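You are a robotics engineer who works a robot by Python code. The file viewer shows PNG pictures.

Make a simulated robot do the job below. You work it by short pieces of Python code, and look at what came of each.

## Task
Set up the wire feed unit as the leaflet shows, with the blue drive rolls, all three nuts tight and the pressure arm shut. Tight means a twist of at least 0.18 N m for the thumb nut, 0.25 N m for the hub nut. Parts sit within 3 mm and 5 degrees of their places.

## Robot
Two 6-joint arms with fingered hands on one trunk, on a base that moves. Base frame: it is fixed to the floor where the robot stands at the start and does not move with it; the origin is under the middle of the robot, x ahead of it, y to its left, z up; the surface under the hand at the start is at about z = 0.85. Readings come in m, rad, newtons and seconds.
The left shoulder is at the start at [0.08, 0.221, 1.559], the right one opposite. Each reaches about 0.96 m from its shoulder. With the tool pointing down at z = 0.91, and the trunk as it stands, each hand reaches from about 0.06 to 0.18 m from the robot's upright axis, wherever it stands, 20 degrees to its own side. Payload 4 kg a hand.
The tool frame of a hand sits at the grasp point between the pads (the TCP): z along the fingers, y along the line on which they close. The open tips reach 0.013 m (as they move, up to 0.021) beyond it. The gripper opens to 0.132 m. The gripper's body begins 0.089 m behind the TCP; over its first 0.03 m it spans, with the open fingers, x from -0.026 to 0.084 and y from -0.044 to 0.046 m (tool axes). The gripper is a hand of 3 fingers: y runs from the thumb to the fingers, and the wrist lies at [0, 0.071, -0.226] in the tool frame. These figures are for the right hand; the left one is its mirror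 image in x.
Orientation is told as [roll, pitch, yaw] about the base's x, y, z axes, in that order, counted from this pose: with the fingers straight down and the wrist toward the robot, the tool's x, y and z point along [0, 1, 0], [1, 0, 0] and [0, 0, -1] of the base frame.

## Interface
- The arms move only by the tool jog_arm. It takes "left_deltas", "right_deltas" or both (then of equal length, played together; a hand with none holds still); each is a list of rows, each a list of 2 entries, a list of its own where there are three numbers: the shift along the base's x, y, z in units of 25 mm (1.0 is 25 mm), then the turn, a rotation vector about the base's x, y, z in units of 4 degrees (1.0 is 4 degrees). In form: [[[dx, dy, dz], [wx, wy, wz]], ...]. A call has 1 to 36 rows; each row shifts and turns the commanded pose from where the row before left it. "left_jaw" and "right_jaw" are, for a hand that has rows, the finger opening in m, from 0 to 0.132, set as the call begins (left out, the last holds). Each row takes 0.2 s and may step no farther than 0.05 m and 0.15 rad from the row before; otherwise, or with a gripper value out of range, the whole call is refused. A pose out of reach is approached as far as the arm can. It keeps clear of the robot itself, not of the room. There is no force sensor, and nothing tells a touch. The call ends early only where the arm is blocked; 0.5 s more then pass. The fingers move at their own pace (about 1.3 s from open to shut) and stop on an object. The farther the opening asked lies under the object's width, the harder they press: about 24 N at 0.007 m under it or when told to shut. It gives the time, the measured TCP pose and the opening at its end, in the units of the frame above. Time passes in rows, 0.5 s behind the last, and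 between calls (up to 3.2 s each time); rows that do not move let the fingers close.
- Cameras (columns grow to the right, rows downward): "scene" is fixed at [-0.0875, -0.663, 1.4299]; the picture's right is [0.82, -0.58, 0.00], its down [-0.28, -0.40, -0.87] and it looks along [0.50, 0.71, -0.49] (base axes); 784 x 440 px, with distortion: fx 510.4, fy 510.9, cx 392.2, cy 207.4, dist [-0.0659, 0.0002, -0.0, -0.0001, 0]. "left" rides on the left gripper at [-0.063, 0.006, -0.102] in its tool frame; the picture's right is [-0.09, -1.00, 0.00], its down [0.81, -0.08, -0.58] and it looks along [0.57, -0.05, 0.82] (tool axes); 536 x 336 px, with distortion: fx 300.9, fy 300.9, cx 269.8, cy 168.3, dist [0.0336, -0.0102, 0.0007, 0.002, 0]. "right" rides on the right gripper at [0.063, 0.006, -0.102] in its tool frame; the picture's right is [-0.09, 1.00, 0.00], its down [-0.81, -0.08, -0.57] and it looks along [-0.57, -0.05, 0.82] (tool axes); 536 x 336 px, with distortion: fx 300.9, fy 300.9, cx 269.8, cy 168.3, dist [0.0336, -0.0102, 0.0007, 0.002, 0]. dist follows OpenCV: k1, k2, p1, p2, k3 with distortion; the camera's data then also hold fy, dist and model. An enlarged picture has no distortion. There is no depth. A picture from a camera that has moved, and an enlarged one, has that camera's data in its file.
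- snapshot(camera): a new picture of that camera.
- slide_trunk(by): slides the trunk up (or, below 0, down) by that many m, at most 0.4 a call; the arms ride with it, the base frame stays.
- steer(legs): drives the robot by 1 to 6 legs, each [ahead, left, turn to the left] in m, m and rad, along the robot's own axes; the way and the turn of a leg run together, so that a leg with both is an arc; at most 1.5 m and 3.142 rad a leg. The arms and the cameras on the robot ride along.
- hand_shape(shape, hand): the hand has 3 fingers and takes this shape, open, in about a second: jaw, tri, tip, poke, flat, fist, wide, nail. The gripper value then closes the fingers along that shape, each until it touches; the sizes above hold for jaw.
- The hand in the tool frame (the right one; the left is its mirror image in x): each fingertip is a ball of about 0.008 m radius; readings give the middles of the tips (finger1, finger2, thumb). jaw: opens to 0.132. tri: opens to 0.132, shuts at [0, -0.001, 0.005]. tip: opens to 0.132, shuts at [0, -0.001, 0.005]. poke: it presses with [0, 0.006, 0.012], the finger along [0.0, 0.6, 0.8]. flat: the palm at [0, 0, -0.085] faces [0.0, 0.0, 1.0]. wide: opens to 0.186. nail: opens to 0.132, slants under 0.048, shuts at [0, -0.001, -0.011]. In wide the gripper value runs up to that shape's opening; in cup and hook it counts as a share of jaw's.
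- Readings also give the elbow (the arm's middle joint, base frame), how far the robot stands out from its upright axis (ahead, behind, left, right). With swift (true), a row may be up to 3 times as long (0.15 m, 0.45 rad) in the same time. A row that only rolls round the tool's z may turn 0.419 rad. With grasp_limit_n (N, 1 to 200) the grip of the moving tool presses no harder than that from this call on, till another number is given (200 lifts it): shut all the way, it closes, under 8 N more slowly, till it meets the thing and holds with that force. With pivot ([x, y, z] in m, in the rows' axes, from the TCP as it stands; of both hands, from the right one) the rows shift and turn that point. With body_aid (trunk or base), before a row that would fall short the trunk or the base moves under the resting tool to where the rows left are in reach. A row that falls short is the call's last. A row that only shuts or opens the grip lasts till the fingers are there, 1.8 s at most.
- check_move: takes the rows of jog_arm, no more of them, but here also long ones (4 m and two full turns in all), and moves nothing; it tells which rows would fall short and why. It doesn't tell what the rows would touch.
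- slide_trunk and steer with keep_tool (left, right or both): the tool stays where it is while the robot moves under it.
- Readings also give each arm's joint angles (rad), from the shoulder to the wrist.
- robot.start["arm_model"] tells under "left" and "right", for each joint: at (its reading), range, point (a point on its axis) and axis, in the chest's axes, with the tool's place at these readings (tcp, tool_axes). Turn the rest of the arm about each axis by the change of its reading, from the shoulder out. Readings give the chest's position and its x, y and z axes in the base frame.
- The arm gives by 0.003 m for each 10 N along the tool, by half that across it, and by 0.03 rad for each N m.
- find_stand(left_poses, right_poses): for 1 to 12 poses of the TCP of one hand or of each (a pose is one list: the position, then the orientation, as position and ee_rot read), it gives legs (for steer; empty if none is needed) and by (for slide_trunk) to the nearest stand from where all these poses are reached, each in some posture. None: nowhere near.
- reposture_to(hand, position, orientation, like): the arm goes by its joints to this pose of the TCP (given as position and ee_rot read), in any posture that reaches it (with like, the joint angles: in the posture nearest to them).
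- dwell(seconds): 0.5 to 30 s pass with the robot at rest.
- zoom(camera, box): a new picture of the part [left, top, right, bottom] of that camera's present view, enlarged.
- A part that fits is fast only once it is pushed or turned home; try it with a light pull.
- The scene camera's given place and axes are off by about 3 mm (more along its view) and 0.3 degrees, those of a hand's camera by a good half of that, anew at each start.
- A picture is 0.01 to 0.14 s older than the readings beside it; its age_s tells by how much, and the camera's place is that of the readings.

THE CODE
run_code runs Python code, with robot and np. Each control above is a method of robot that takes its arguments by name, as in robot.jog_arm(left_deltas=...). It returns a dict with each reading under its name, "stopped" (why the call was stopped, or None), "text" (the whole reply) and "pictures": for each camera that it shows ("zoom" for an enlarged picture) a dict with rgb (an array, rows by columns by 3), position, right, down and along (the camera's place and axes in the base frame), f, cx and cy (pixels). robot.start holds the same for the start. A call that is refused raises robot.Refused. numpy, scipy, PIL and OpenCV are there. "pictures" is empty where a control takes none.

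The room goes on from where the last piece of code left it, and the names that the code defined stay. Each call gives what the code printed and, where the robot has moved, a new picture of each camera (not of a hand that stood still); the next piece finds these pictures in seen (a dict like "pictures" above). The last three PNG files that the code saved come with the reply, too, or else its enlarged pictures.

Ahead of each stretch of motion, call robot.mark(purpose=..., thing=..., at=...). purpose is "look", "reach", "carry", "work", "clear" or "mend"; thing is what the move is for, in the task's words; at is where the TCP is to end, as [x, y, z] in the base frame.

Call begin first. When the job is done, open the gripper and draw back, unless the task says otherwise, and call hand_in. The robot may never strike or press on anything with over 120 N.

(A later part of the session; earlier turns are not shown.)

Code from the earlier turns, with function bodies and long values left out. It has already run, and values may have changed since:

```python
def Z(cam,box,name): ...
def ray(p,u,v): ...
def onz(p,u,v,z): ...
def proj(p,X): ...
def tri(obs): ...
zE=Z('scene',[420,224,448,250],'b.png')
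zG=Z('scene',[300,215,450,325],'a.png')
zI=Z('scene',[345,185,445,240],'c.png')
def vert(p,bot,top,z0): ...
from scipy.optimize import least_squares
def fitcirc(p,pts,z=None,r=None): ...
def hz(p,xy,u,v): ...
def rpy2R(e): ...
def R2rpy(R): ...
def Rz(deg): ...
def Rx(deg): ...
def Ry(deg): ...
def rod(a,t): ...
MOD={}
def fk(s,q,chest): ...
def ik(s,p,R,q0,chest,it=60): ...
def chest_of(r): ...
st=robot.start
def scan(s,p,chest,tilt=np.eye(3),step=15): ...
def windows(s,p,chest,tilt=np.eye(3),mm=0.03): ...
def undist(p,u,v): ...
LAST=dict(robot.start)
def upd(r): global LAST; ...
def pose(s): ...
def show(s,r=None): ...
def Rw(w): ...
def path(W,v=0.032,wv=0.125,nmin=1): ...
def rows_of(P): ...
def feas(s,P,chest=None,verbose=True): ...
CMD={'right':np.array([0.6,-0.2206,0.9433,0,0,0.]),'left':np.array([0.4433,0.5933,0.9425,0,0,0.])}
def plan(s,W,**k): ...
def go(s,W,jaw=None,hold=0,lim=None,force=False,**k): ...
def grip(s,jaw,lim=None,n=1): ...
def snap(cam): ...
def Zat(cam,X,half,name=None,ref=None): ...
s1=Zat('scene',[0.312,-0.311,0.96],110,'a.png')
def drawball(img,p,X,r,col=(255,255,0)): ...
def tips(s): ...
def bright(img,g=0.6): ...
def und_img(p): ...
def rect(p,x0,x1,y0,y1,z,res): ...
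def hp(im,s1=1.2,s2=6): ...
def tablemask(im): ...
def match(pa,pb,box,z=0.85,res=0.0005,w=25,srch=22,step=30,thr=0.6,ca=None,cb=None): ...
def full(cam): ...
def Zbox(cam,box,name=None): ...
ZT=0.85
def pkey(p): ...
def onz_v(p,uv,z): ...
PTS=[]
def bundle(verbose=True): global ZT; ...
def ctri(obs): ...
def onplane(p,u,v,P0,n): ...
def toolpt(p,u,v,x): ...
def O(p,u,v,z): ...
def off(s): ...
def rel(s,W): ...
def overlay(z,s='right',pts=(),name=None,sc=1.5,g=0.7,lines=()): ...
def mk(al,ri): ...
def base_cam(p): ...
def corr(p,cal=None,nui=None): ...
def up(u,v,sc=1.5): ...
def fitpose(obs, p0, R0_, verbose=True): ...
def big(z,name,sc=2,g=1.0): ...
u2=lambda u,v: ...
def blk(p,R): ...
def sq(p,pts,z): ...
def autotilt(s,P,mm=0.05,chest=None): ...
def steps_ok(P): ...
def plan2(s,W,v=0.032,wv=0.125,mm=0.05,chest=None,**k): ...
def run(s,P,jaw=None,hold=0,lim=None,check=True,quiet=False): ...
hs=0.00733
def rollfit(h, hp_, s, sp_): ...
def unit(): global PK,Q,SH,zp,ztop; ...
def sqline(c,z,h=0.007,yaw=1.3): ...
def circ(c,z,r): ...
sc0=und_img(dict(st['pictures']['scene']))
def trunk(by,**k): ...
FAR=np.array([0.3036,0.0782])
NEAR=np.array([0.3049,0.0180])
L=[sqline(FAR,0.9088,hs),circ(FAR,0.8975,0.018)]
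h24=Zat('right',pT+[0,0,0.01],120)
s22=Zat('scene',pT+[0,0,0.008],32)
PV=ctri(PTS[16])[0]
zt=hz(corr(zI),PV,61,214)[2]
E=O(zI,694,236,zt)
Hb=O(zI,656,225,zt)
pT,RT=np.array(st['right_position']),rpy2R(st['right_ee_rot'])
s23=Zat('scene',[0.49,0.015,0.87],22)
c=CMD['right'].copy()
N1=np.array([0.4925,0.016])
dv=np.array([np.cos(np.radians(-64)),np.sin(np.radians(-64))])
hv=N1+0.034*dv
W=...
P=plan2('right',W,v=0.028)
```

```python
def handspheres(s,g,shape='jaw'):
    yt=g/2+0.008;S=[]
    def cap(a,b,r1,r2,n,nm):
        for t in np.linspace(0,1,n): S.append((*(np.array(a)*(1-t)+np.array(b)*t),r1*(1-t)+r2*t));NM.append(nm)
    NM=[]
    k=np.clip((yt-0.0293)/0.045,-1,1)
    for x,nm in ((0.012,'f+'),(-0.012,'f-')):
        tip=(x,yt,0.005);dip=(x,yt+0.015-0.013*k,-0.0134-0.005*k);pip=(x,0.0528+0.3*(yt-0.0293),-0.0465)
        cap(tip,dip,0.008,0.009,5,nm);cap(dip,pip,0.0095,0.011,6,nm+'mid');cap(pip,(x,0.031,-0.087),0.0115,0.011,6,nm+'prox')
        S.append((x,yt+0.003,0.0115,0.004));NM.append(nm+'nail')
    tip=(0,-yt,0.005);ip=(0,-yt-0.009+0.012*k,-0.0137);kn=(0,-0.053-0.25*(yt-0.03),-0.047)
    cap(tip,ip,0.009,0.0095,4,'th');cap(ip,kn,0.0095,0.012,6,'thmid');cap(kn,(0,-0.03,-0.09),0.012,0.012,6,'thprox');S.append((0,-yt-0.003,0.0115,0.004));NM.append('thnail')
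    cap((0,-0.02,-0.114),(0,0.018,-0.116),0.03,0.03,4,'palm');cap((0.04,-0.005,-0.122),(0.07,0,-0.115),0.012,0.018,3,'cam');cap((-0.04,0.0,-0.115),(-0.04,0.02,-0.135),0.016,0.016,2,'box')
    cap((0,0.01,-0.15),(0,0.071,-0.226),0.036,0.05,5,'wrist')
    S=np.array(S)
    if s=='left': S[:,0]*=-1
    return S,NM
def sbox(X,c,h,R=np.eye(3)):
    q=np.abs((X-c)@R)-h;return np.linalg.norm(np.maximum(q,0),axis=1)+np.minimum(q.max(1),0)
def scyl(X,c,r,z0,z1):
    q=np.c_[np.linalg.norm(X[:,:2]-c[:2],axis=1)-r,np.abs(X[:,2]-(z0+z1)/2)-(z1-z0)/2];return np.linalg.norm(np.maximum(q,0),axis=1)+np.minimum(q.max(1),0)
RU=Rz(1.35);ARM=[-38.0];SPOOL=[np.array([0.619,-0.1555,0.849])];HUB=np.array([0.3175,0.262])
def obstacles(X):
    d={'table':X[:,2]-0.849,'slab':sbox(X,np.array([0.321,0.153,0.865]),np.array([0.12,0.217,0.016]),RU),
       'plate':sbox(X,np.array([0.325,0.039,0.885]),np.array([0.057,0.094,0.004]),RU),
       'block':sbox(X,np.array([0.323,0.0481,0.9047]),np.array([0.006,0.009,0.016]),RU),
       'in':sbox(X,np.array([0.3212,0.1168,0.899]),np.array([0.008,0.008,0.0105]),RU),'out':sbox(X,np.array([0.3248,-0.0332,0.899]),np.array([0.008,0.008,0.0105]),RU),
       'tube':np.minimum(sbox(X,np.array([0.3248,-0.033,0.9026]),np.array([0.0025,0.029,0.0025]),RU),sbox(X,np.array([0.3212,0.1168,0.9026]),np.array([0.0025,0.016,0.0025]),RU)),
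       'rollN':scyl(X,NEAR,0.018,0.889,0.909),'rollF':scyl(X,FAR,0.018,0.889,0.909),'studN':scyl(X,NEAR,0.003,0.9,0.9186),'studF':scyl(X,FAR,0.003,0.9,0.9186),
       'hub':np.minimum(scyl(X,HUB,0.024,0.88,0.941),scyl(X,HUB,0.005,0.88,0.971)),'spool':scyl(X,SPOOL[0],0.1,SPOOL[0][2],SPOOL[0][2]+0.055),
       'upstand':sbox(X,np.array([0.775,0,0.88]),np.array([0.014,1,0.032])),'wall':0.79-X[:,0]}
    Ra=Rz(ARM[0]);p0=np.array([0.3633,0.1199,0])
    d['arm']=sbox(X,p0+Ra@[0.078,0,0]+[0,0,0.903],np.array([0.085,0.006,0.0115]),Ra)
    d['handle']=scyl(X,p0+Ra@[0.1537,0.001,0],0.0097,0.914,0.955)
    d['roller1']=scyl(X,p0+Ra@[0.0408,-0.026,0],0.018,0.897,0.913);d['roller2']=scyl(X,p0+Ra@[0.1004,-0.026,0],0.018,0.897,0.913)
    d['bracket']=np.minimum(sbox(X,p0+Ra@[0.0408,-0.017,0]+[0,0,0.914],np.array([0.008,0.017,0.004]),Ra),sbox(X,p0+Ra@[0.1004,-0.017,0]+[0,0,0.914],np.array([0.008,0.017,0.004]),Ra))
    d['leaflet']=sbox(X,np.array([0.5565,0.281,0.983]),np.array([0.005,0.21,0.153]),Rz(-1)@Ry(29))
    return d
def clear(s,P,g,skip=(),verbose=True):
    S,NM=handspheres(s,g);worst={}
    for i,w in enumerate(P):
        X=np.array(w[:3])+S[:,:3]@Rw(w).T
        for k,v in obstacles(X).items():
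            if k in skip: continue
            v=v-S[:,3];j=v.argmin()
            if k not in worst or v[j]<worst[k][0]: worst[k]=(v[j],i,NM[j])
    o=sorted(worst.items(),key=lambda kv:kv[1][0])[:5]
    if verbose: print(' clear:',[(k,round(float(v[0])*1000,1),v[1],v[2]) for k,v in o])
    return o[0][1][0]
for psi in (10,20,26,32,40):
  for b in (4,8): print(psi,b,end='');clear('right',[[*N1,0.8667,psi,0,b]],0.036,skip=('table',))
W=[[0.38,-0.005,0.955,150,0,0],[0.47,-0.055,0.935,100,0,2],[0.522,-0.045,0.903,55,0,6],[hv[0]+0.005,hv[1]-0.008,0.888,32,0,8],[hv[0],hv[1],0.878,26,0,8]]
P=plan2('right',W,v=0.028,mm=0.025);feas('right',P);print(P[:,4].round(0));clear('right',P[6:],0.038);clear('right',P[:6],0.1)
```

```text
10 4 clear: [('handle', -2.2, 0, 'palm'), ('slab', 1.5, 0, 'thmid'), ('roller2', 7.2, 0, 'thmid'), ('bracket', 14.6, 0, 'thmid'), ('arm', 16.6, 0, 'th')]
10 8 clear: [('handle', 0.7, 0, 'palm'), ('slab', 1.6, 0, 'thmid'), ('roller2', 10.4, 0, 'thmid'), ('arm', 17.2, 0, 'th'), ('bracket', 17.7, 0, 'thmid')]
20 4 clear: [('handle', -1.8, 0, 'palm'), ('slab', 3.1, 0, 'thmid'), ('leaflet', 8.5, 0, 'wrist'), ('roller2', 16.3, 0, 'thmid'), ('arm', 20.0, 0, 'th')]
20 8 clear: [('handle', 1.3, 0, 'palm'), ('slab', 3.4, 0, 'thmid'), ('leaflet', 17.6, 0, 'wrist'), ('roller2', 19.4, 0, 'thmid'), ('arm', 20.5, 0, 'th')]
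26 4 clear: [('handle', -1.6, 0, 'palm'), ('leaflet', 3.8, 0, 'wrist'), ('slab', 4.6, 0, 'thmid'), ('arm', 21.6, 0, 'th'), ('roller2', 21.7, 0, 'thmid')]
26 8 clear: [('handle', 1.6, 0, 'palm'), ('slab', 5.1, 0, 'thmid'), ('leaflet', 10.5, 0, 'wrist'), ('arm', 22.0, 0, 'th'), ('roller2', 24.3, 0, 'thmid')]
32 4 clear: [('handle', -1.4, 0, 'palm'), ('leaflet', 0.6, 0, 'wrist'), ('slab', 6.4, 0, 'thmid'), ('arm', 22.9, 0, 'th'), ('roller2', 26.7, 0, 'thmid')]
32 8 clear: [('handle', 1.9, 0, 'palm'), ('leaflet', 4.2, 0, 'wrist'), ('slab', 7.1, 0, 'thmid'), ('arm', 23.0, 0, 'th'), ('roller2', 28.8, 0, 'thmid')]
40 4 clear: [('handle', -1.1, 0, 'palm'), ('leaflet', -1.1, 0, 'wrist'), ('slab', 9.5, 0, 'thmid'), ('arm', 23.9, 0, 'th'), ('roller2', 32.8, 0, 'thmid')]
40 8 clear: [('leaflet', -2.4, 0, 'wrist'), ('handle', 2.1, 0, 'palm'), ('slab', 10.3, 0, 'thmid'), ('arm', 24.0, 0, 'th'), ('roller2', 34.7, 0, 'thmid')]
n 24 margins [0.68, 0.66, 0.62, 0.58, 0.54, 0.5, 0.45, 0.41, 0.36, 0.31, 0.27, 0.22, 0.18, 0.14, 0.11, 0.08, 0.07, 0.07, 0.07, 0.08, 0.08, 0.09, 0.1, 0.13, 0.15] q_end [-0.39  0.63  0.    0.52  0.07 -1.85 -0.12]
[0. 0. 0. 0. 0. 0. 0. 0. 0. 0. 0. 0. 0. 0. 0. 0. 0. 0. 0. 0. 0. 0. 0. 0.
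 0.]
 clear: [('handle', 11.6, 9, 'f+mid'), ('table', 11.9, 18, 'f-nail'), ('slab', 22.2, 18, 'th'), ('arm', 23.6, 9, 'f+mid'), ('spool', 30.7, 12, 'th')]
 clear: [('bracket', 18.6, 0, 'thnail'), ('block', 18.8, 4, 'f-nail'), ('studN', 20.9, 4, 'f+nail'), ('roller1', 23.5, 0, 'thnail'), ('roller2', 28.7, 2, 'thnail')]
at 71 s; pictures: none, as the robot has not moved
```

```python
dv=np.array([np.cos(np.radians(-69)),np.sin(np.radians(-69))]);hv=N1+0.030*dv
W=[[0.38,-0.005,0.955,150,0,0],[0.47,-0.058,0.935,100,0,2],[0.520,-0.047,0.903,55,0,6],[hv[0]+0.005,hv[1]-0.008,0.886,29,0,8.5],[hv[0],hv[1],0.874,21,0,9]]
P=plan2('right',W,v=0.028,mm=0.025);feas('right',P);clear('right',P[6:],0.038)
r=run('right',P,jaw=0.038)
h25=full('right');overlay(h25,name='a.png',sc=2,pts=[np.r_[N1,0.8655],[0.4852,0.0261,0.955]])
s24=Zat('scene',[0.49,0.01,0.915],75);_=overlay(s24,name='b.png',sc=1.5,pts=[np.r_[N1,0.8655],[0.4852,0.0261,0.955]])
```

```text
n 24 margins [0.68, 0.66, 0.62, 0.58, 0.54, 0.49, 0.44, 0.4, 0.35, 0.3, 0.26, 0.21, 0.17, 0.13, 0.1, 0.07, 0.06, 0.06, 0.07, 0.07, 0.07, 0.08, 0.1, 0.14, 0.16] q_end [-0.38  0.61  0.    0.54  0.13 -1.85 -0.06]
 clear: [('table', 7.8, 18, 'f-nail'), ('handle', 13.8, 8, 'f+mid'), ('slab', 15.6, 18, 'thmid'), ('arm', 25.1, 9, 'f+mid'), ('spool', 30.5, 11, 'th')]
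right t 76.5 pos [ 0.503  -0.012   0.8737] rpy [ 8.82 -0.06 20.97] open 0.0388 q [-0.38  0.56  0.    0.62  0.13 -1.88 -0.05] chest [0.0047, 0.0021, 1.5572] stopped None
 err mm [-0.3  0.  -0.3] deg [-0.14 -0.12 -0.03]
at 76 s; pictures: scene, right, a.png, b.png
```

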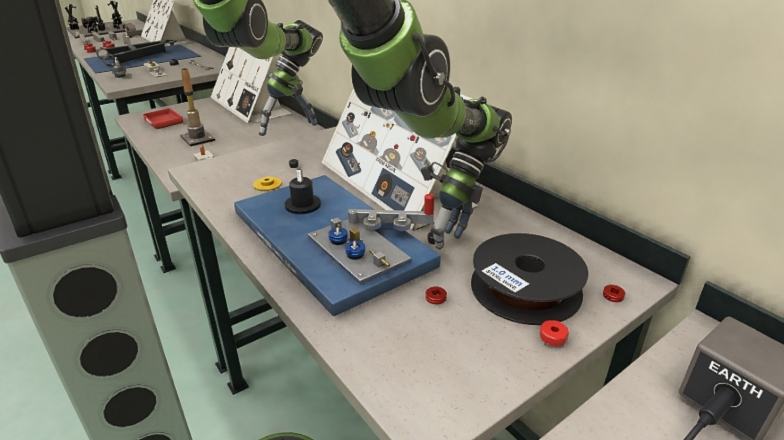

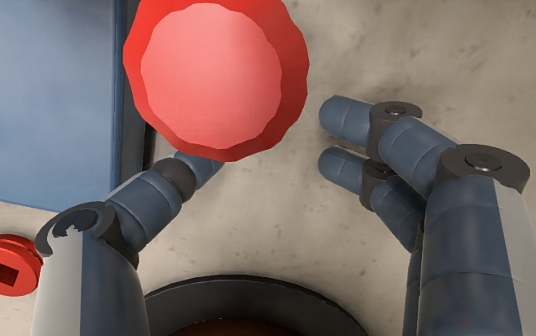

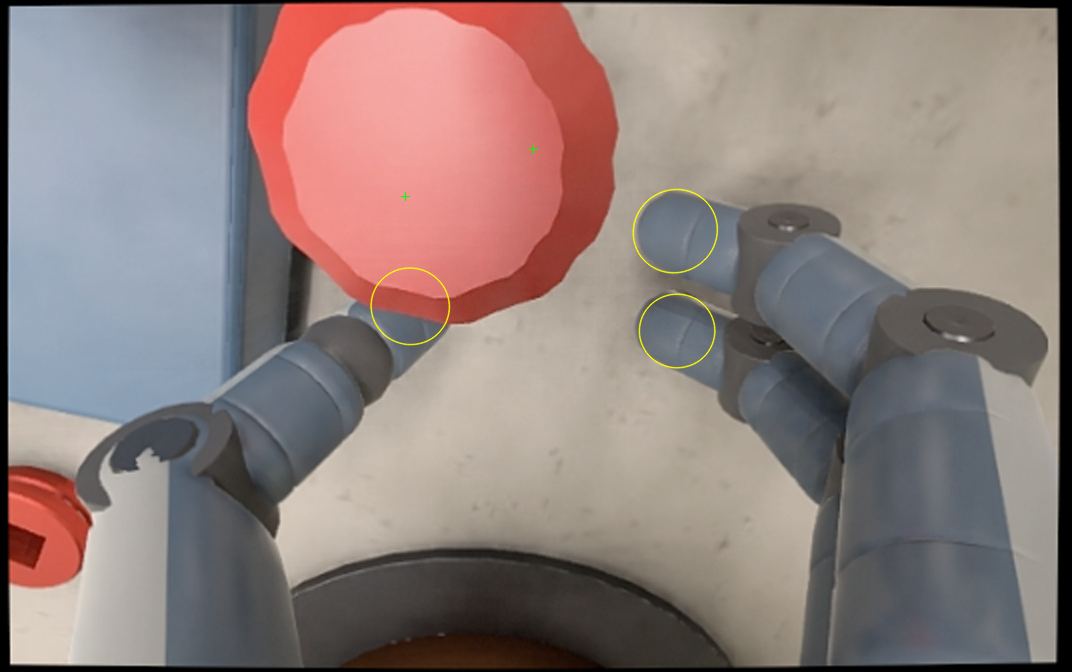

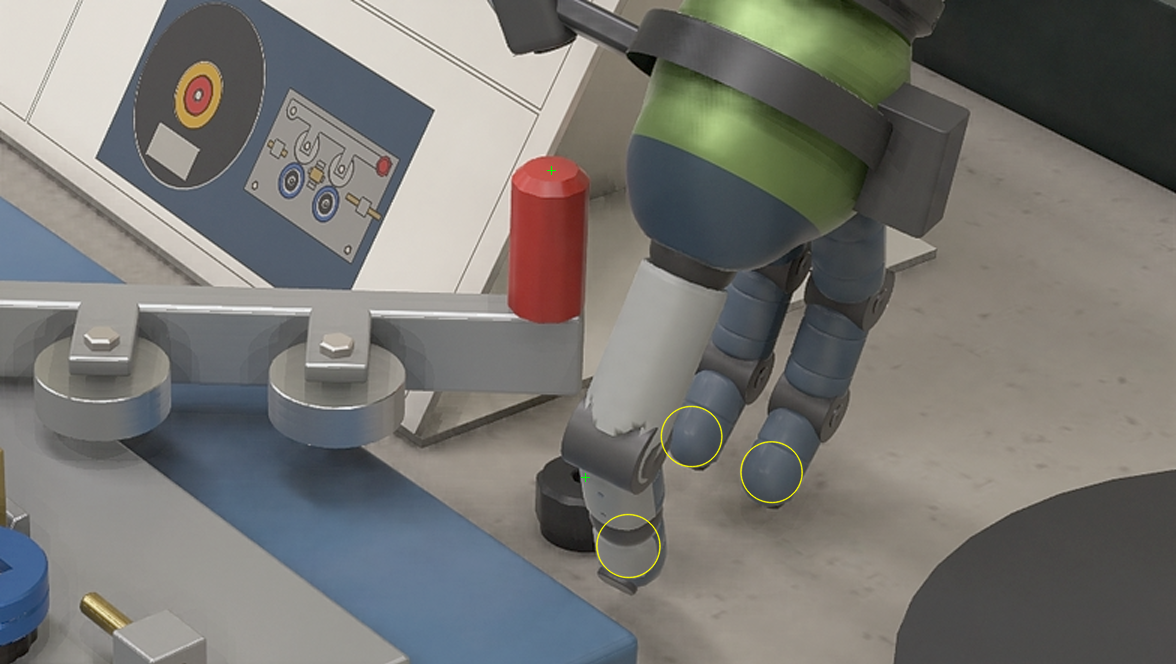

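```python
Ht,e=ctri([(h25,*u2(423,152)),(s24,*up(551,168))]);print('handle top',Ht,e)
pT,RT=pose('right');cs=corr(s24)
sil=[up(*q) for q in [(640,118),(627,170),(636,215),(652,238),(740,272),(790,255)]]
def f(q):
    C=pT+RT@[0,q[0],q[1]];r=[]
    for u,v in sil:
        o,d=ray(cs,u,v);r.append(np.linalg.norm(np.cross(C-o,d))-q[2])
    return np.array(r)*1000
s_=least_squares(f,[-0.02,-0.114,0.03]);print(s_.x,s_.fun.round(1))
pT,RT=s1['tool']['right']
for q in [(345,155),(380,165),(410,180),(440,186)]: print([toolpt(s1,*q,x) for x in (-0.01,-0.02)])
w=[*(N1-0.001*np.array([np.cos(.366),np.sin(.366)])),0.8672,21,0,9];Rr_=Rw(w)
print('handle top in tool at grasp',Rr_.T@(Ht-w[:3]))
```

```text
handle top [0.486  0.028  0.9544] [0.55, 0.55]
[-0.0191 -0.1069  0.0249] [ 0.  -0.2  0.2  0.  -0.2  0.1]
[array([-0.01  , -0.0175, -0.0709]), array([-0.02  , -0.0092, -0.0816])]
[array([-0.01  , -0.0004, -0.0772]), array([-0.02  ,  0.0075, -0.0878])]
[array([-0.01  ,  0.014 , -0.0796]), array([-0.02  ,  0.0215, -0.0902])]
[array([-0.01  ,  0.0274, -0.0858]), array([-0.02  ,  0.0346, -0.0962])]
handle top in tool at grasp [ 0.027  -0.0008 -0.084 ]
at 76 s; pictures: none, as the robot has not moved
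```

```python
N1=np.array([0.4927,0.0165])
w=[0,0,0,21,0,7];t=np.r_[N1,0]-Rw(w)@[0,0.002,0.005];w[:3]=[t[0],t[1],0.8668]
W=rel('right',[[(w[0]+hv[0])/2,(w[1]+hv[1])/2,0.8695,21,0,8],w])
P=plan('right',W,v=0.007);clear('right',P,0.038)
r=run('right',P)
s25=Zat('scene',[0.49,0.015,0.915],75);_=overlay(s25,name='c.png',sc=1.5)
r=grip('right',0.0,lim=6)
h26=full('right');overlay(h26,name='a.png',sc=2)
s26=Zat('scene',[0.492,0.016,0.865],30);_=overlay(s26,name='b.png',sc=1.5)
```

```text
clear: [('handle', 1.1, 6, 'palm'), ('table', 1.2, 6, 'f-nail'), ('slab', 2.2, 6, 'thmid'), ('leaflet', 15.3, 6, 'wrist'), ('roller2', 19.7, 6, 'thmid')]
right t 78.8 pos [0.4909 0.0147 0.8673] rpy [ 7.05  0.11 21.14] open 0.0388 q [-0.45  0.59  0.    0.55  0.15 -1.84  0.02] chest [0.0048, 0.0023, 1.5572] stopped None
 err mm [-0.4 -0.5  0.2] deg [0.   0.12 0.14]
right t 80.3 pos [0.4906 0.0145 0.8673] rpy [ 7.05  0.23 21.14] open 0.0179 q [-0.45  0.59  0.    0.56  0.15 -1.84  0.02] chest [0.0048, 0.0023, 1.5573] stopped None
 tips [[0.0118, 0.0179, 0.0041], [-0.0122, 0.0182, 0.0061], [-0.0001, -0.0166, 0.0039]]
at 80 s; pictures: scene, right, c.png, a.png, b.png
```

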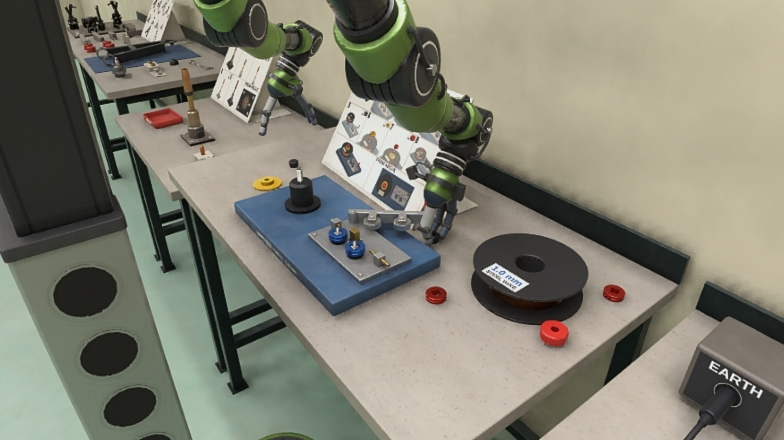

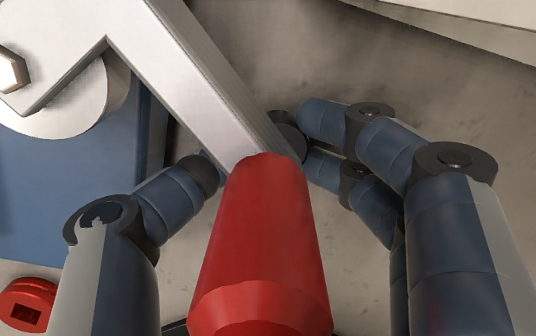

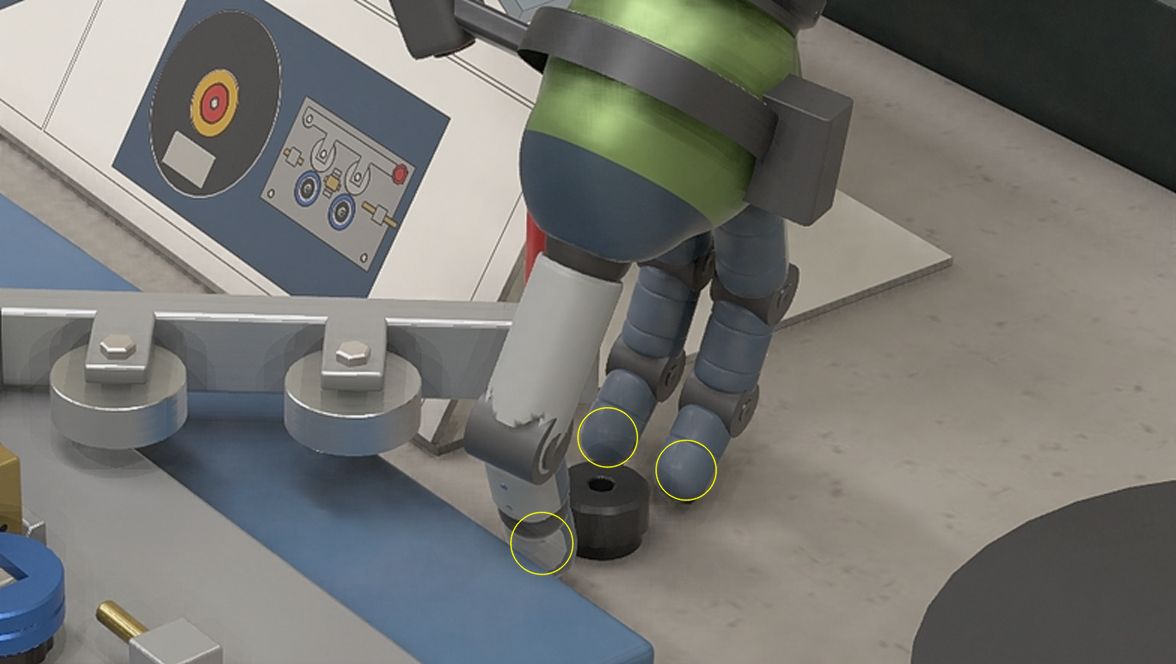

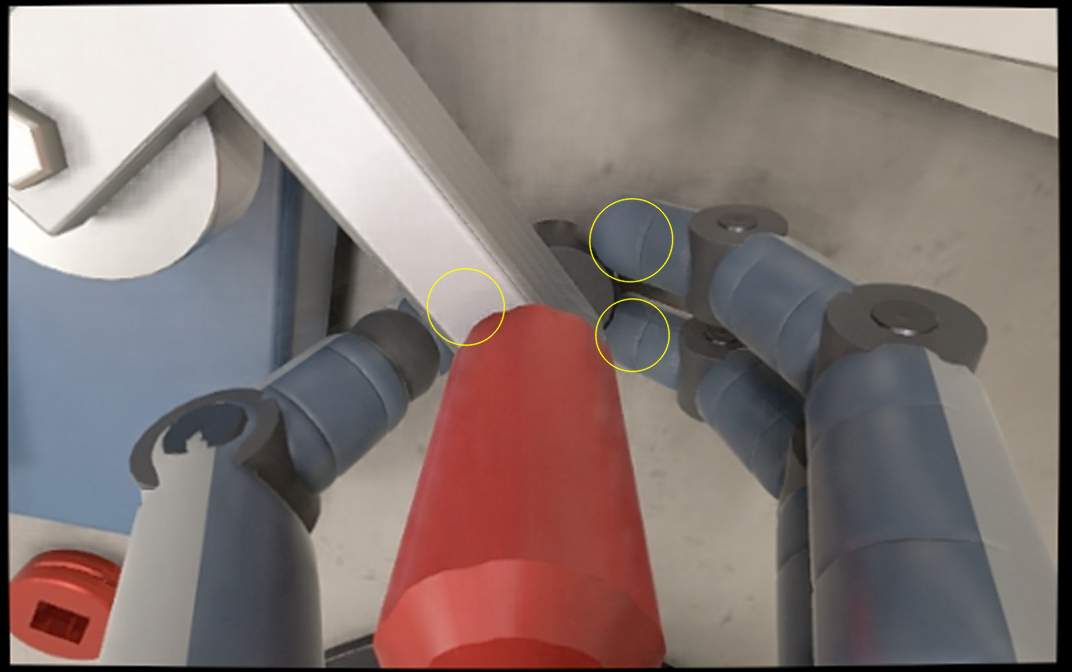

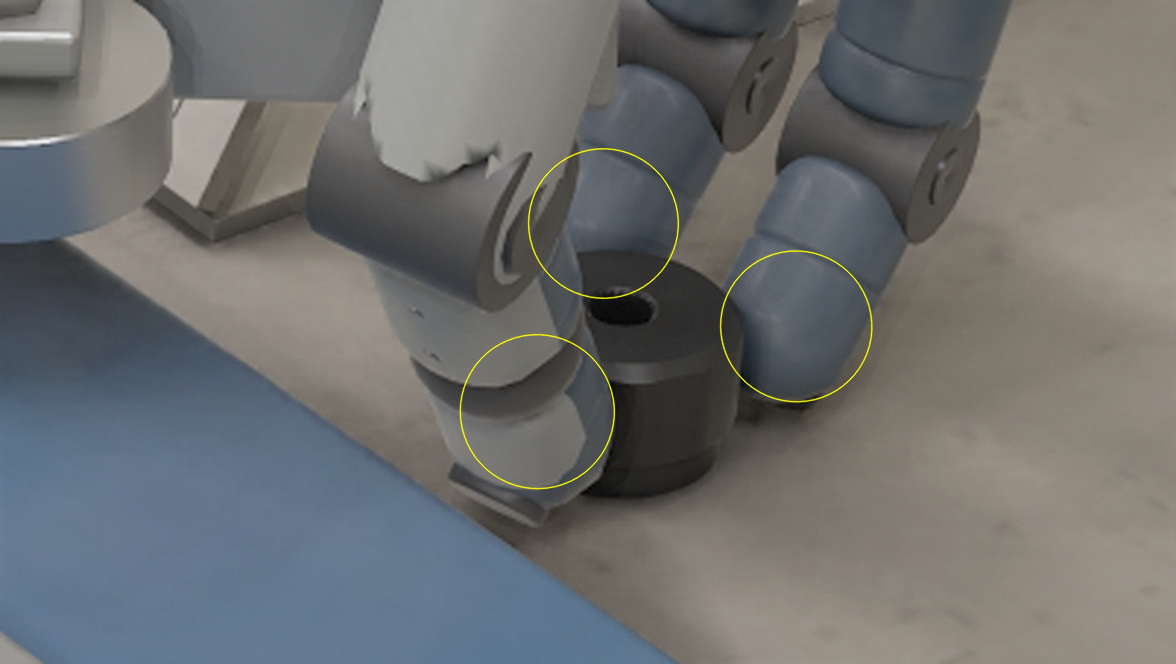

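```python
robot.mark(purpose='carry',thing='first thumb nut',at=[0.305,0.018,0.935])
c=CMD['right'].copy()
W=[[c[0]+0.008*dv[0],c[1]+0.008*dv[1],c[2]+0.002,21,0,7],[c[0]+0.058*dv[0],c[1]+0.058*dv[1],c[2]+0.012,18,0,7]]
P=plan('right',W,v=0.010);clear('right',P,0.018);r=run('right',P);print(LAST['right_fingertips'])
pT,RT=pose('right')
h27=Zat('right',pT-[0,0,0.006],80);overlay(h27,name='a.png',sc=2,g=0.55)
s27=Zat('scene',pT-[0,0,0.006],28);_=overlay(s27,name='b.png',sc=1.5,g=0.55)
```

```text
clear: [('handle', 1.1, 0, 'palm'), ('table', 1.2, 0, 'f-nail'), ('slab', 7.6, 0, 'thmid'), ('leaflet', 15.3, 0, 'wrist'), ('arm', 16.5, 0, 'th')]
right t 82.4 pos [ 0.5112 -0.039   0.8805] rpy [ 6.93  0.23 18.05] open 0.0182 q [-0.34  0.54  0.    0.69  0.11 -1.93 -0.02] chest [0.0048, 0.002, 1.5572] stopped None
 err mm [-0.9 -0.1  1.4] deg [-0.13  0.2   0.05]
[[0.0122, 0.0184, 0.0039], [-0.0122, 0.0166, 0.0051], [-0.0001, -0.0166, 0.0039]]
at 82 s; pictures: scene, right, a.png, b.png
```

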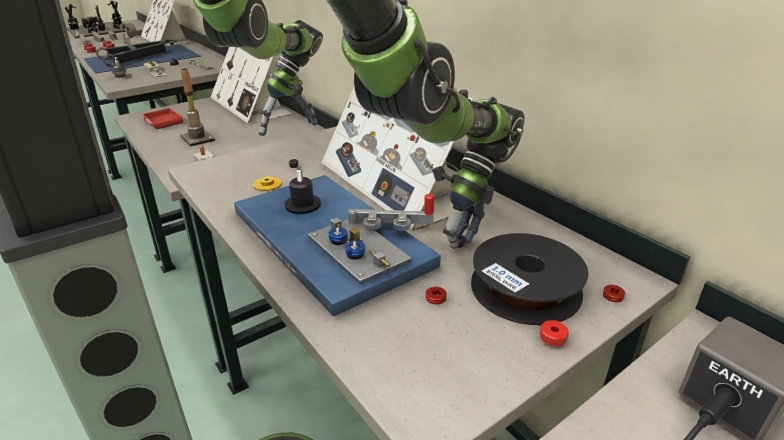

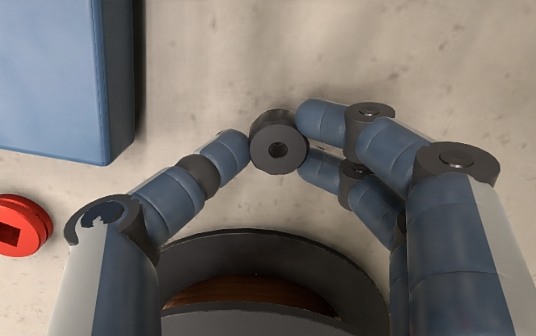

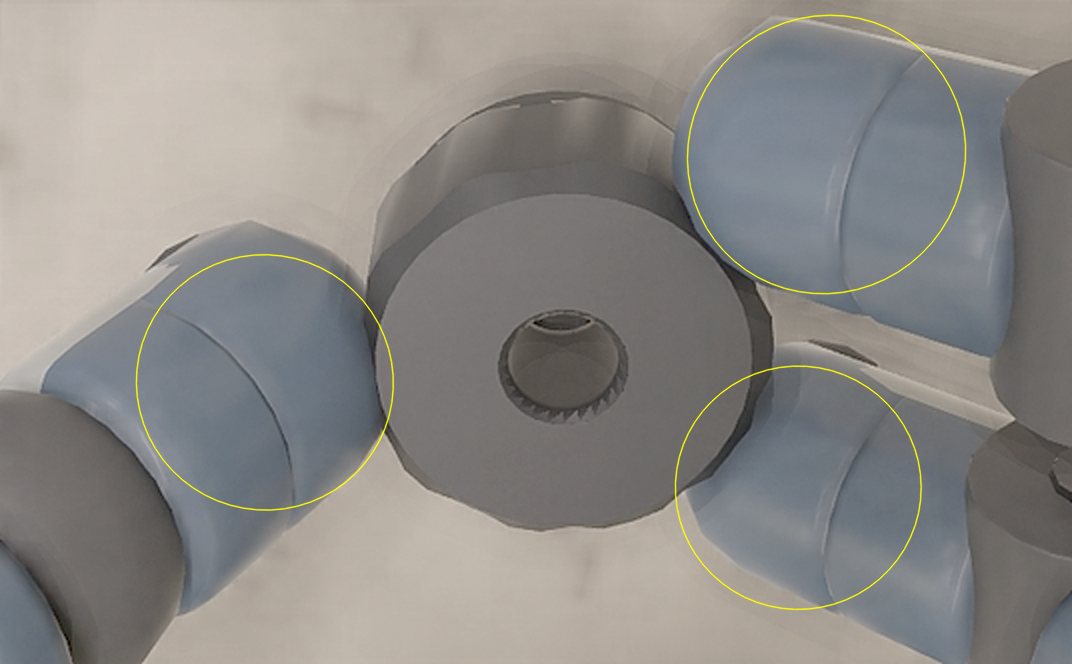

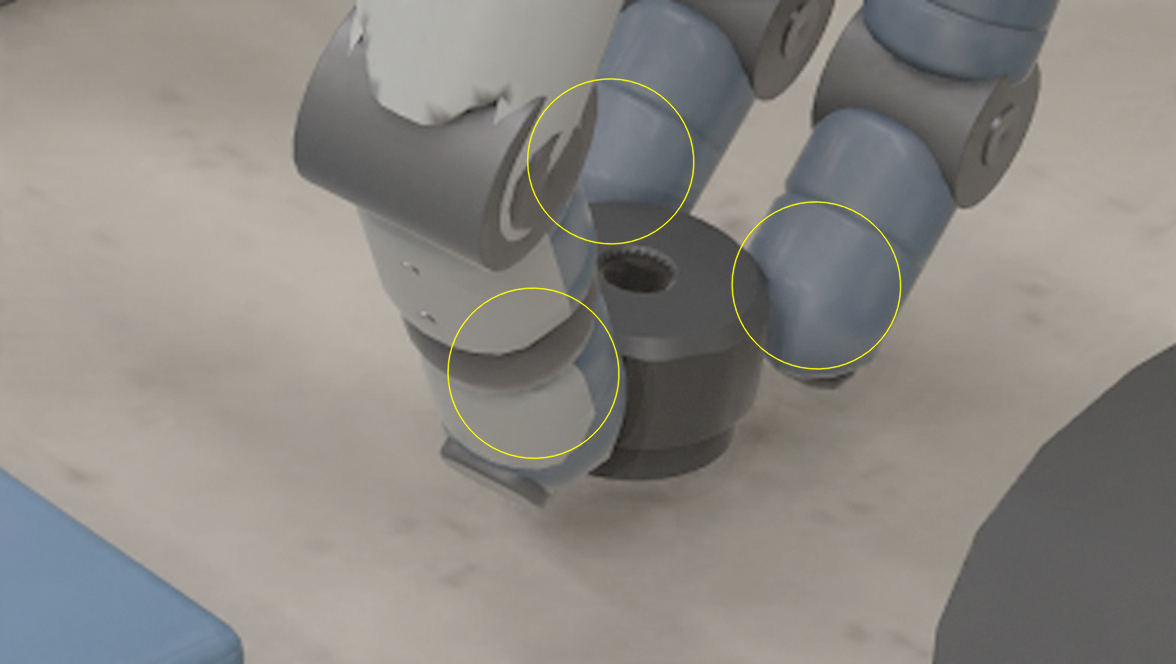

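```python
def fitround(obs,p0,free=None,verbose=True,n0=(0,0,-1.)):
    # obs: (pic, [(u,v)...], radius, depth below the top); returns top centre and downward axis
    C={id(o[0]):corr(o[0]) for o in obs}
    def f(x):
        n=np.array([x[3],x[4],-1.]);n/=np.linalg.norm(n);r=[]
        for p,pts,rad,dep in obs:
            c=p0+x[:3]+n*dep
            for u,v in pts:
                X=onplane(C[id(p)],u,v,c,n)
                if rad==0: r+=list(X-c)
                else: r.append(np.linalg.norm(X-c)-rad)
        return np.array(r)*1000
    s=least_squares(f,np.zeros(5),x_scale=[1e-3]*3+[0.05]*2)
    n=np.array([s.x[3],s.x[4],-1.]);n/=np.linalg.norm(n)
    sd=np.sqrt(np.diag(np.linalg.pinv(s.jac.T@s.jac)))*0.1
    if verbose: print('top',p0+s.x[:3],'axis deg',np.degrees(n[:2]).round(1),'+-',np.degrees(sd[3:]).round(1),'rms',np.sqrt((s.fun**2).mean()).round(2),'max',np.abs(s.fun).max().round(2))
    return p0+s.x[:3],n
U=lambda L,sc=1.5:[up(u,v,sc) for u,v in L]
cb=fitcirc(corr(s23),U([(528,500),(560,533),(645,550),(720,537),(760,505)]),z=ZT)[0];print(cb)
tp=hz(corr(s23),cb,*up(650,342));print(tp, fitcirc(corr(s23),U([(650,279),(660,405),(560,296),(740,300),(560,385),(745,388)]),z=tp[2]),fitcirc(corr(s23),U([(613,342),(687,343),(650,320),(650,363)]),z=tp[2]))
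print('band bottom',hz(corr(s23),O(s23,*up(660,428),tp[2]-0.0015),*up(658,518)))
```

```text
[0.4926 0.0165 0.0117]
[0.4928 0.0164 0.8652] (array([0.4928, 0.0164, 0.0116]), np.float64(0.0004193857415578251)) (array([0.4928, 0.0165, 0.0037]), np.float64(0.00016549688472947827))
band bottom [0.4856 0.0057 0.8536]
at 82 s; pictures: none, as the robot has not moved
```

```python
pT,RT=pose('right')
obs=[(h27,U([(377,365),(420,252),(500,204),(575,193),(670,218),(735,290),(752,360)],2),0.0116,0),(h27,U([(499,370),(563,309),(628,362),(565,424)],2),0.0037,0),(h27,U([(500,102),(565,91),(620,100)],2),0.0117,0.016),
     (s27,U([(676,273),(636,247),(640,293)]),0.0037,0),(s27,U([(620,202),(700,218),(720,325),(660,340)]),0.0116,0),(s27,U([(600,476),(650,479),(700,467),(730,440)]),0.0117,0.016)]
tp,n=fitround(obs,pT)
nt,nn=RT.T@(tp-pT),RT.T@n;print('in tool',nt,np.degrees(nn[:2]))
```

```text
top [ 0.5131 -0.0378  0.8784] axis deg [-0.6  3.2] +- [0.3 0.2] rms 0.18 max 0.34
in tool [0.0003 0.0022 0.0021] [-3.6817  0.6048]
at 82 s; pictures: none, as the robot has not moved
```

```python
def nutpose(c,psi,z,a=0,b=0,oy=0.002):
    w=np.array([0,0,0,psi,a,b],float);t=np.r_[c[:2],0]-Rw(w)@[0,oy,0.005];w[:3]=[t[0],t[1],z];return w
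def strokes(s,c,z,rng,g=(0.018,0.029),dz=0,skip=('table','studN','studF')):
    ch=chest_of(LAST);ch=(ch[0]+[0,0,dz],ch[1]);sh=ch[0]+ch[1]@MOD[s]['pt'][1];d=np.degrees(np.arctan2(c[1]-sh[1],c[0]-sh[0]))
    q=np.array([-np.radians(d) if s=='right' else np.radians(d),0.2,0,1.3,0,-2.0,0]);out=[]
    start=rng[0]
    for y in np.arange(d,start,10*np.sign(start-d)): q,e,m=ik(s,np.r_[c[:2],z],Rw([0,0,0,y]),q,ch)
    for psi in rng:
        w=nutpose(c,psi,z);q,e,m=ik(s,w[:3],Rw(w),q,ch)
        out.append((psi,round(float(m),2),*[round(float(clear(s,[w],gg,skip=skip,verbose=False))*1000,1) for gg in g]))
    print(out)
strokes('right',NEAR,0.9265,range(0,-131,-10))
strokes('right',NEAR,0.9265,range(100,231,10))
strokes('right',NEAR,0.9265,range(0,-131,-10),dz=0.029)
strokes('left',FAR,0.9265,range(-90,-221,-10))
strokes('left',FAR,0.9265,range(20,151,10))
```

```text
[(0, -0.11, 1.1, 1.2), (-10, -0.03, 3.0, 5.0), (-20, 0.05, 3.0, 5.1), (-30, 0.15, 3.0, 5.1), (-40, 0.25, 3.0, 5.1), (-50, 0.36, 3.0, 5.1), (-60, 0.47, 3.0, 5.1), (-70, 0.59, 3.0, 5.1), (-80, 0.71, 3.0, 5.1), (-90, 0.72, 3.0, 3.3), (-100, 0.7, 0.3, -1.0), (-110, 0.49, -2.4, -5.0), (-120, 0.23, -3.6, -8.2), (-130, -0.04, -2.5, -6.6)]
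[(100, -0.06, -2.8, -3.9), (110, 0.02, -1.2, 0.0), (120, 0.11, 1.7, 4.1), (130, 0.21, 3.0, 5.1), (140, 0.32, 3.0, 5.1), (150, 0.43, 3.0, 5.1), (160, 0.55, 3.0, 5.1), (170, 0.67, 3.0, 5.1), (180, 0.73, 3.0, 5.1), (190, 0.71, 3.0, 5.1), (200, 0.57, 3.0, 3.9), (210, 0.32, 2.6, -0.0), (220, 0.05, -0.2, -3.6), (230, -0.23, -2.5, -6.6)]
[(0, -0.03, 1.1, 1.2), (-10, 0.04, 3.0, 5.0), (-20, 0.12, 3.0, 5.1), (-30, 0.21, 3.0, 5.1), (-40, 0.31, 3.0, 5.1), (-50, 0.42, 3.0, 5.1), (-60, 0.53, 3.0, 5.1), (-70, 0.65, 3.0, 5.1), (-80, 0.77, 3.0, 5.1), (-90, 0.81, 3.0, 3.3), (-100, 0.76, 0.3, -1.0), (-110, 0.53, -2.4, -5.0), (-120, 0.26, -3.6, -8.2), (-130, -0.04, -2.5, -6.6)]
[(-90, -0.04, -2.8, -6.4), (-100, 0.04, -2.0, -3.0), (-110, 0.14, -0.3, 1.0), (-120, 0.24, 2.6, 4.7), (-130, 0.35, 3.0, 5.1), (-140, 0.47, 3.0, 5.1), (-150, 0.59, 3.0, 5.1), (-160, 0.62, 3.0, 5.1), (-170, 0.6, 3.0, 5.1), (-180, 0.58, 3.0, 5.1), (-190, 0.53, 3.0, 5.1), (-200, 0.25, 3.0, 3.7), (-210, -0.06, 2.7, -0.2), (-220, -0.38, 0.0, -3.6)]
[(20, -0.08, 3.0, 5.1), (30, 0.0, 3.0, 5.1), (40, 0.09, 3.0, 4.2), (50, 0.19, 3.0, 4.2), (60, 0.29, 3.0, 5.1), (70, 0.41, 3.0, 5.1), (80, 0.53, 3.0, 5.1), (90, 0.63, 3.0, 4.3), (100, 0.61, 1.2, 0.0), (110, 0.59, -1.5, -4.1), (120, 0.58, -2.9, -7.8), (130, 0.39, -2.2, -6.5), (140, 0.1, 0.0, -3.6), (150, -0.22, 2.7, -0.2)]
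at 82 s; pictures: none, as the robot has not moved
```

```python
def holdpose(c,zbot,psi,a,b,top,ax,H):
    w=np.array([0,0,0,psi,a,b],float);w[:3]=np.r_[c[:2],zbot]-Rw(w)@(top+ax*H);return w
wf=holdpose(NEAR,0.922,-24,0.6,3.7,nt,nn,0.016);print(wf)
o=np.array([0.001,0.0,-0.0006,0,0,0])
W=[np.array(w)+o for w in [[0.49,-0.055,0.915,0,0,6],[0.42,-0.05,0.94,-25,0.3,4.5],[0.34,-0.005,0.948,-28,0.6,3.7],[wf[0]+0.004,wf[1]-0.003,0.946,-25,0.6,3.7],wf]]
P=plan2('right',W,v=0.024,mm=0.02);feas('right',P);print(P[:,4].round(1));clear('right',P,0.018)
print(robot.check_move(right_deltas=rows_of(P))['text'])
```

```text
[  0.3027   0.0185   0.9401 -24.       0.6      3.7   ]
n 15 margins [0.1, 0.07, 0.04, 0.03, 0.03, 0.03, 0.04, 0.05, 0.04, 0.04, 0.04, 0.05, 0.06, 0.07, 0.08, 0.09] q_end [-0.6  -0.1   0.    1.73  0.67 -1.92  1.14]
[  0.   -6.1  -9.3 -11.1 -12.  -11.4 -10.6  -9.4  -8.   -6.5  -5.   -3.1
  -1.3  -0.1   0.5   0.6]
 clear: [('studN', 12.7, 13, 'thnail'), ('table', 13.2, 0, 'f-nail'), ('block', 13.8, 15, 'f+'), ('rollN', 14.5, 15, 'f-nail'), ('tube', 18.8, 15, 'f-nail')]
every row is in reach
right fingertips at the last pose, as now bent (base frame): [[0.324, 0.022, 0.937], [0.313, 0.001, 0.934], [0.287, 0.025, 0.937]]
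at 82 s; pictures: scene
```

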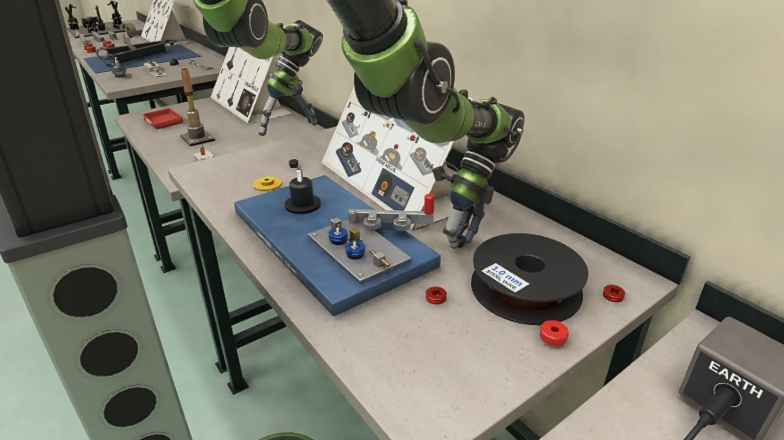

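```python
wf=holdpose(NEAR,0.922,-19,0.6,3.7,nt,nn,0.016)
W=[np.array(w)+o for w in [[0.49,-0.055,0.915,2,0,6],[0.42,-0.05,0.94,-16,0.3,4.5],[0.34,-0.005,0.948,-20,0.6,3.7],[wf[0]+0.004,wf[1]-0.003,0.946,-19.5,0.6,3.7],wf]]
P=plan2('right',W,v=0.024,mm=0.02);feas('right',P);print(P[:,4].round(1));clear('right',P,0.018)
r=run('right',P);print(LAST['right_fingertips'])
pT,RT=pose('right')
h28=Zat('right',pT-[0,0,0.016],100);overlay(h28,s=None,name='a.png',sc=2,g=0.55,pts=[np.r_[NEAR,0.9186]],lines=[circ(NEAR,0.8977,0.018),circ(NEAR,0.908,0.018)])
s28=Zat('scene',pT-[0,0,0.016],28);_=overlay(s28,s=None,name='b.png',sc=1.5,g=0.55,pts=[np.r_[NEAR,0.9186]])
```

```text
n 13 margins [0.1, 0.07, 0.04, 0.03, 0.02, 0.02, 0.03, 0.03, 0.04, 0.05, 0.05, 0.06, 0.06, 0.04] q_end [-0.61 -0.08  0.    1.71  0.65 -1.97  1.07]
[  0.   -7.1 -10.4 -12.2 -12.9 -12.8 -12.7 -12.1 -11.3  -9.9  -7.9  -5.4
  -3.1   0.6]
 clear: [('studN', 11.0, 11, 'thnail'), ('block', 12.6, 13, 'f+'), ('table', 13.2, 0, 'f-nail'), ('rollN', 14.5, 13, 'f-nail'), ('tube', 18.8, 13, 'f-nail')]
right t 86.1 pos [0.3024 0.0185 0.9402] rpy [  3.78   0.57 -18.96] open 0.0182 q [-0.61 -0.09  0.    1.73  0.65 -1.96  1.08] chest [0.0034, 0.0017, 1.5589] stopped None
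 err mm [-1.3  0.2  0.7] deg [ 0.07 -0.05  0.03]
[[0.0122, 0.0184, 0.0039], [-0.0122, 0.0166, 0.0051], [-0.0001, -0.0166, 0.0039]]
at 86 s; pictures: scene, right, a.png, b.png
```

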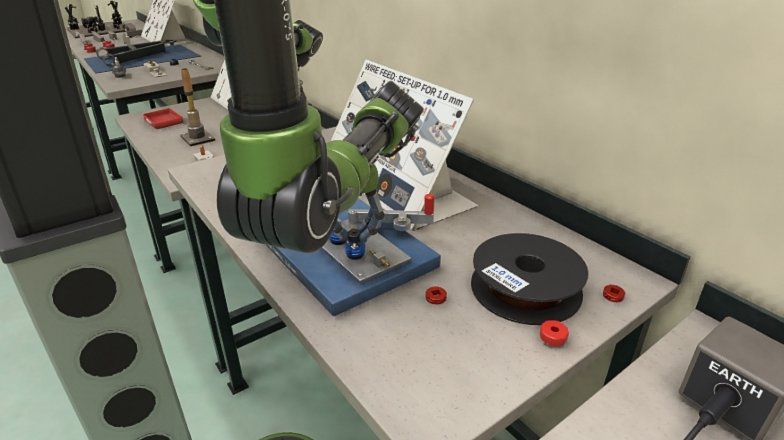

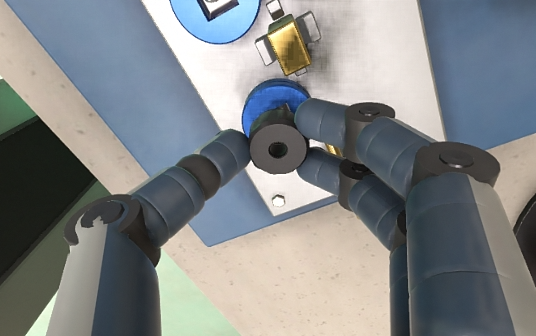

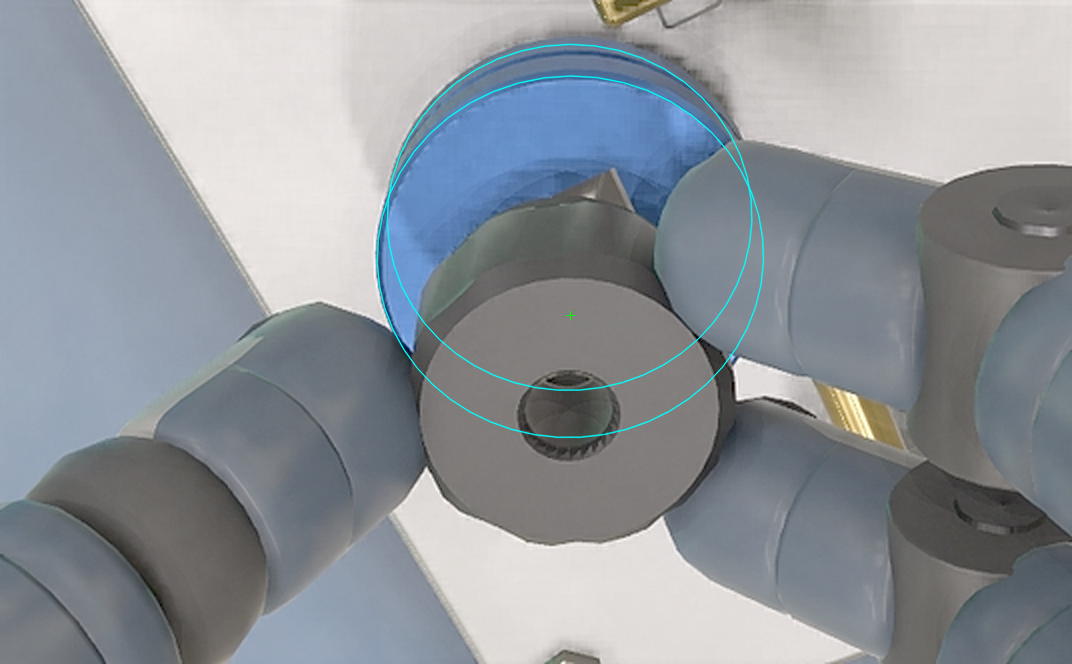

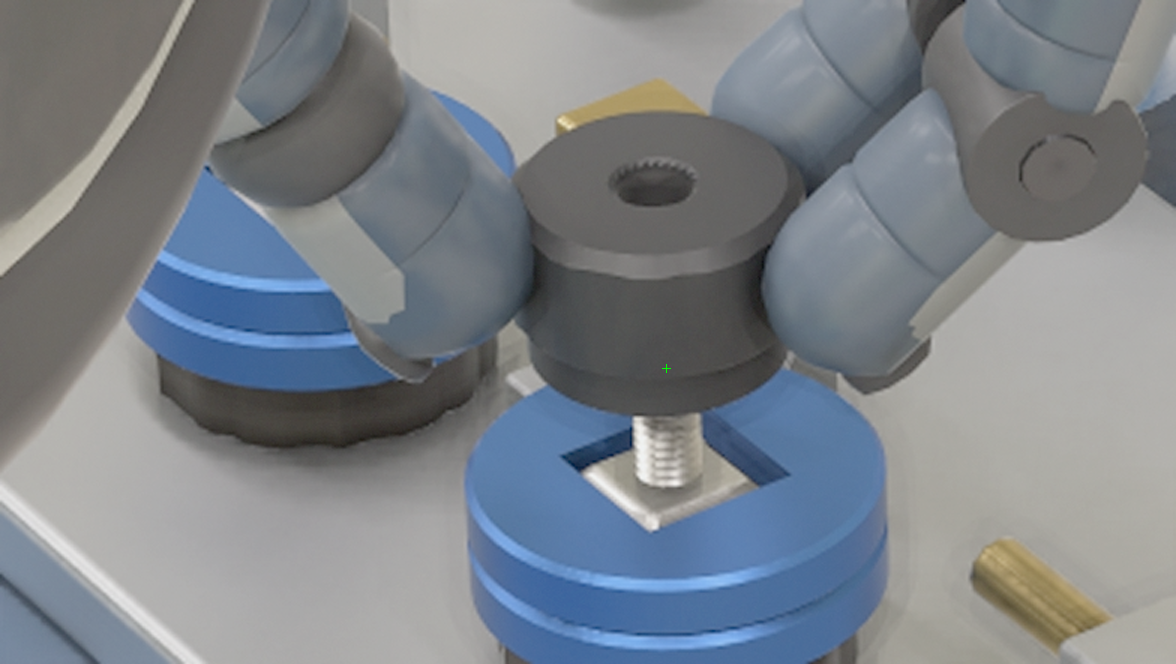

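```python
obs=[(h28,U([(421,410),(455,325),(520,286),(575,278),(650,298),(703,355),(719,410)],2),0.0116,0),(h28,U([(518,417),(569,369),(621,412),(571,461)],2),0.0037,0),(h28,U([(520,206),(570,197),(615,205)],2),0.0117,0.016),
     (s28,U([(609,183),(698,181),(654,157),(654,207)]),0.0037,0),(s28,U([(655,111),(560,135),(740,127),(785,175),(740,238),(655,255),(570,238)]),0.0116,0),(s28,U([(533,355),(580,400),(660,415),(740,398),(783,355)]),0.0117,0.016)]
tp,n=fitround(obs,pT)
print('bottom',tp+n*0.016,'stud',NEAR)
nt,nn=RT.T@(tp-pT),RT.T@n;print('in tool',nt,np.degrees(nn[:2]))
print('roll by hand cam',fitcirc(corr(h28),U([(378,262),(400,180),(470,105),(570,77),(670,102),(720,143)],2),z=0.9081))
print('roll by scene',fitcirc(corr(s28),U([(466,490),(520,560),(600,585),(690,591),(800,568),(870,515),(886,470)]),z=0.9081))
```

```text
top [0.3047 0.0181 0.9377] axis deg [-0.8  1. ] +- [0.2 0.2] rms 0.25 max 0.6
bottom [0.3045 0.0184 0.9217] stud [0.3049 0.018 ]
in tool [0.0002 0.0023 0.0025] [-3.0528 -0.4785]
roll by hand cam (array([0.305 , 0.0179, 0.0179]), np.float64(0.0001343715374095035))
roll by scene (array([0.305 , 0.017 , 0.0184]), np.float64(0.00030181358387308677))
at 86 s; pictures: none, as the robot has not moved
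```

```python
def nutz(z,c,s=None,name='b.png',zs=(),H=0.016,rt_=0.0116,half=26):
    zz=Zat('scene',np.r_[c[:2],z],half)
    overlay(zz,s=None,name=name,sc=1.5,g=0.55,lines=[circ(c,k,rt_) for k in zs]);return zz
c=CMD['right'].copy();c[0]+=0.0003;c[1]-=0.0005
c2=c.copy();c2[2]-=0.0065
r=run('right',plan('right',[(c+c2)/2-[0,0,-0.001,0,0,0],c2],v=0.002));print(LAST['right_fingertips'])
s29=nutz(0.922,NEAR,zs=[0.9312])
pT,RT=pose('right');h29=Zat('right',pT-[0,0,0.010],100);_=overlay(h29,s=None,name='a.png',sc=2,g=0.55)
```

```text
right t 87.4 pos [0.3034 0.0182 0.9342] rpy [  3.78   0.57 -18.96] open 0.0182 q [-0.61 -0.09  0.    1.71  0.64 -1.95  1.06] chest [0.0033, 0.0017, 1.5589] stopped None
 err mm [-0.6  0.4  1.2] deg [ 0.07 -0.05  0.03]
[[0.0122, 0.0184, 0.0039], [-0.0122, 0.0166, 0.0051], [-0.0001, -0.0166, 0.0039]]
at 87 s; pictures: scene, right, b.png, a.png
```

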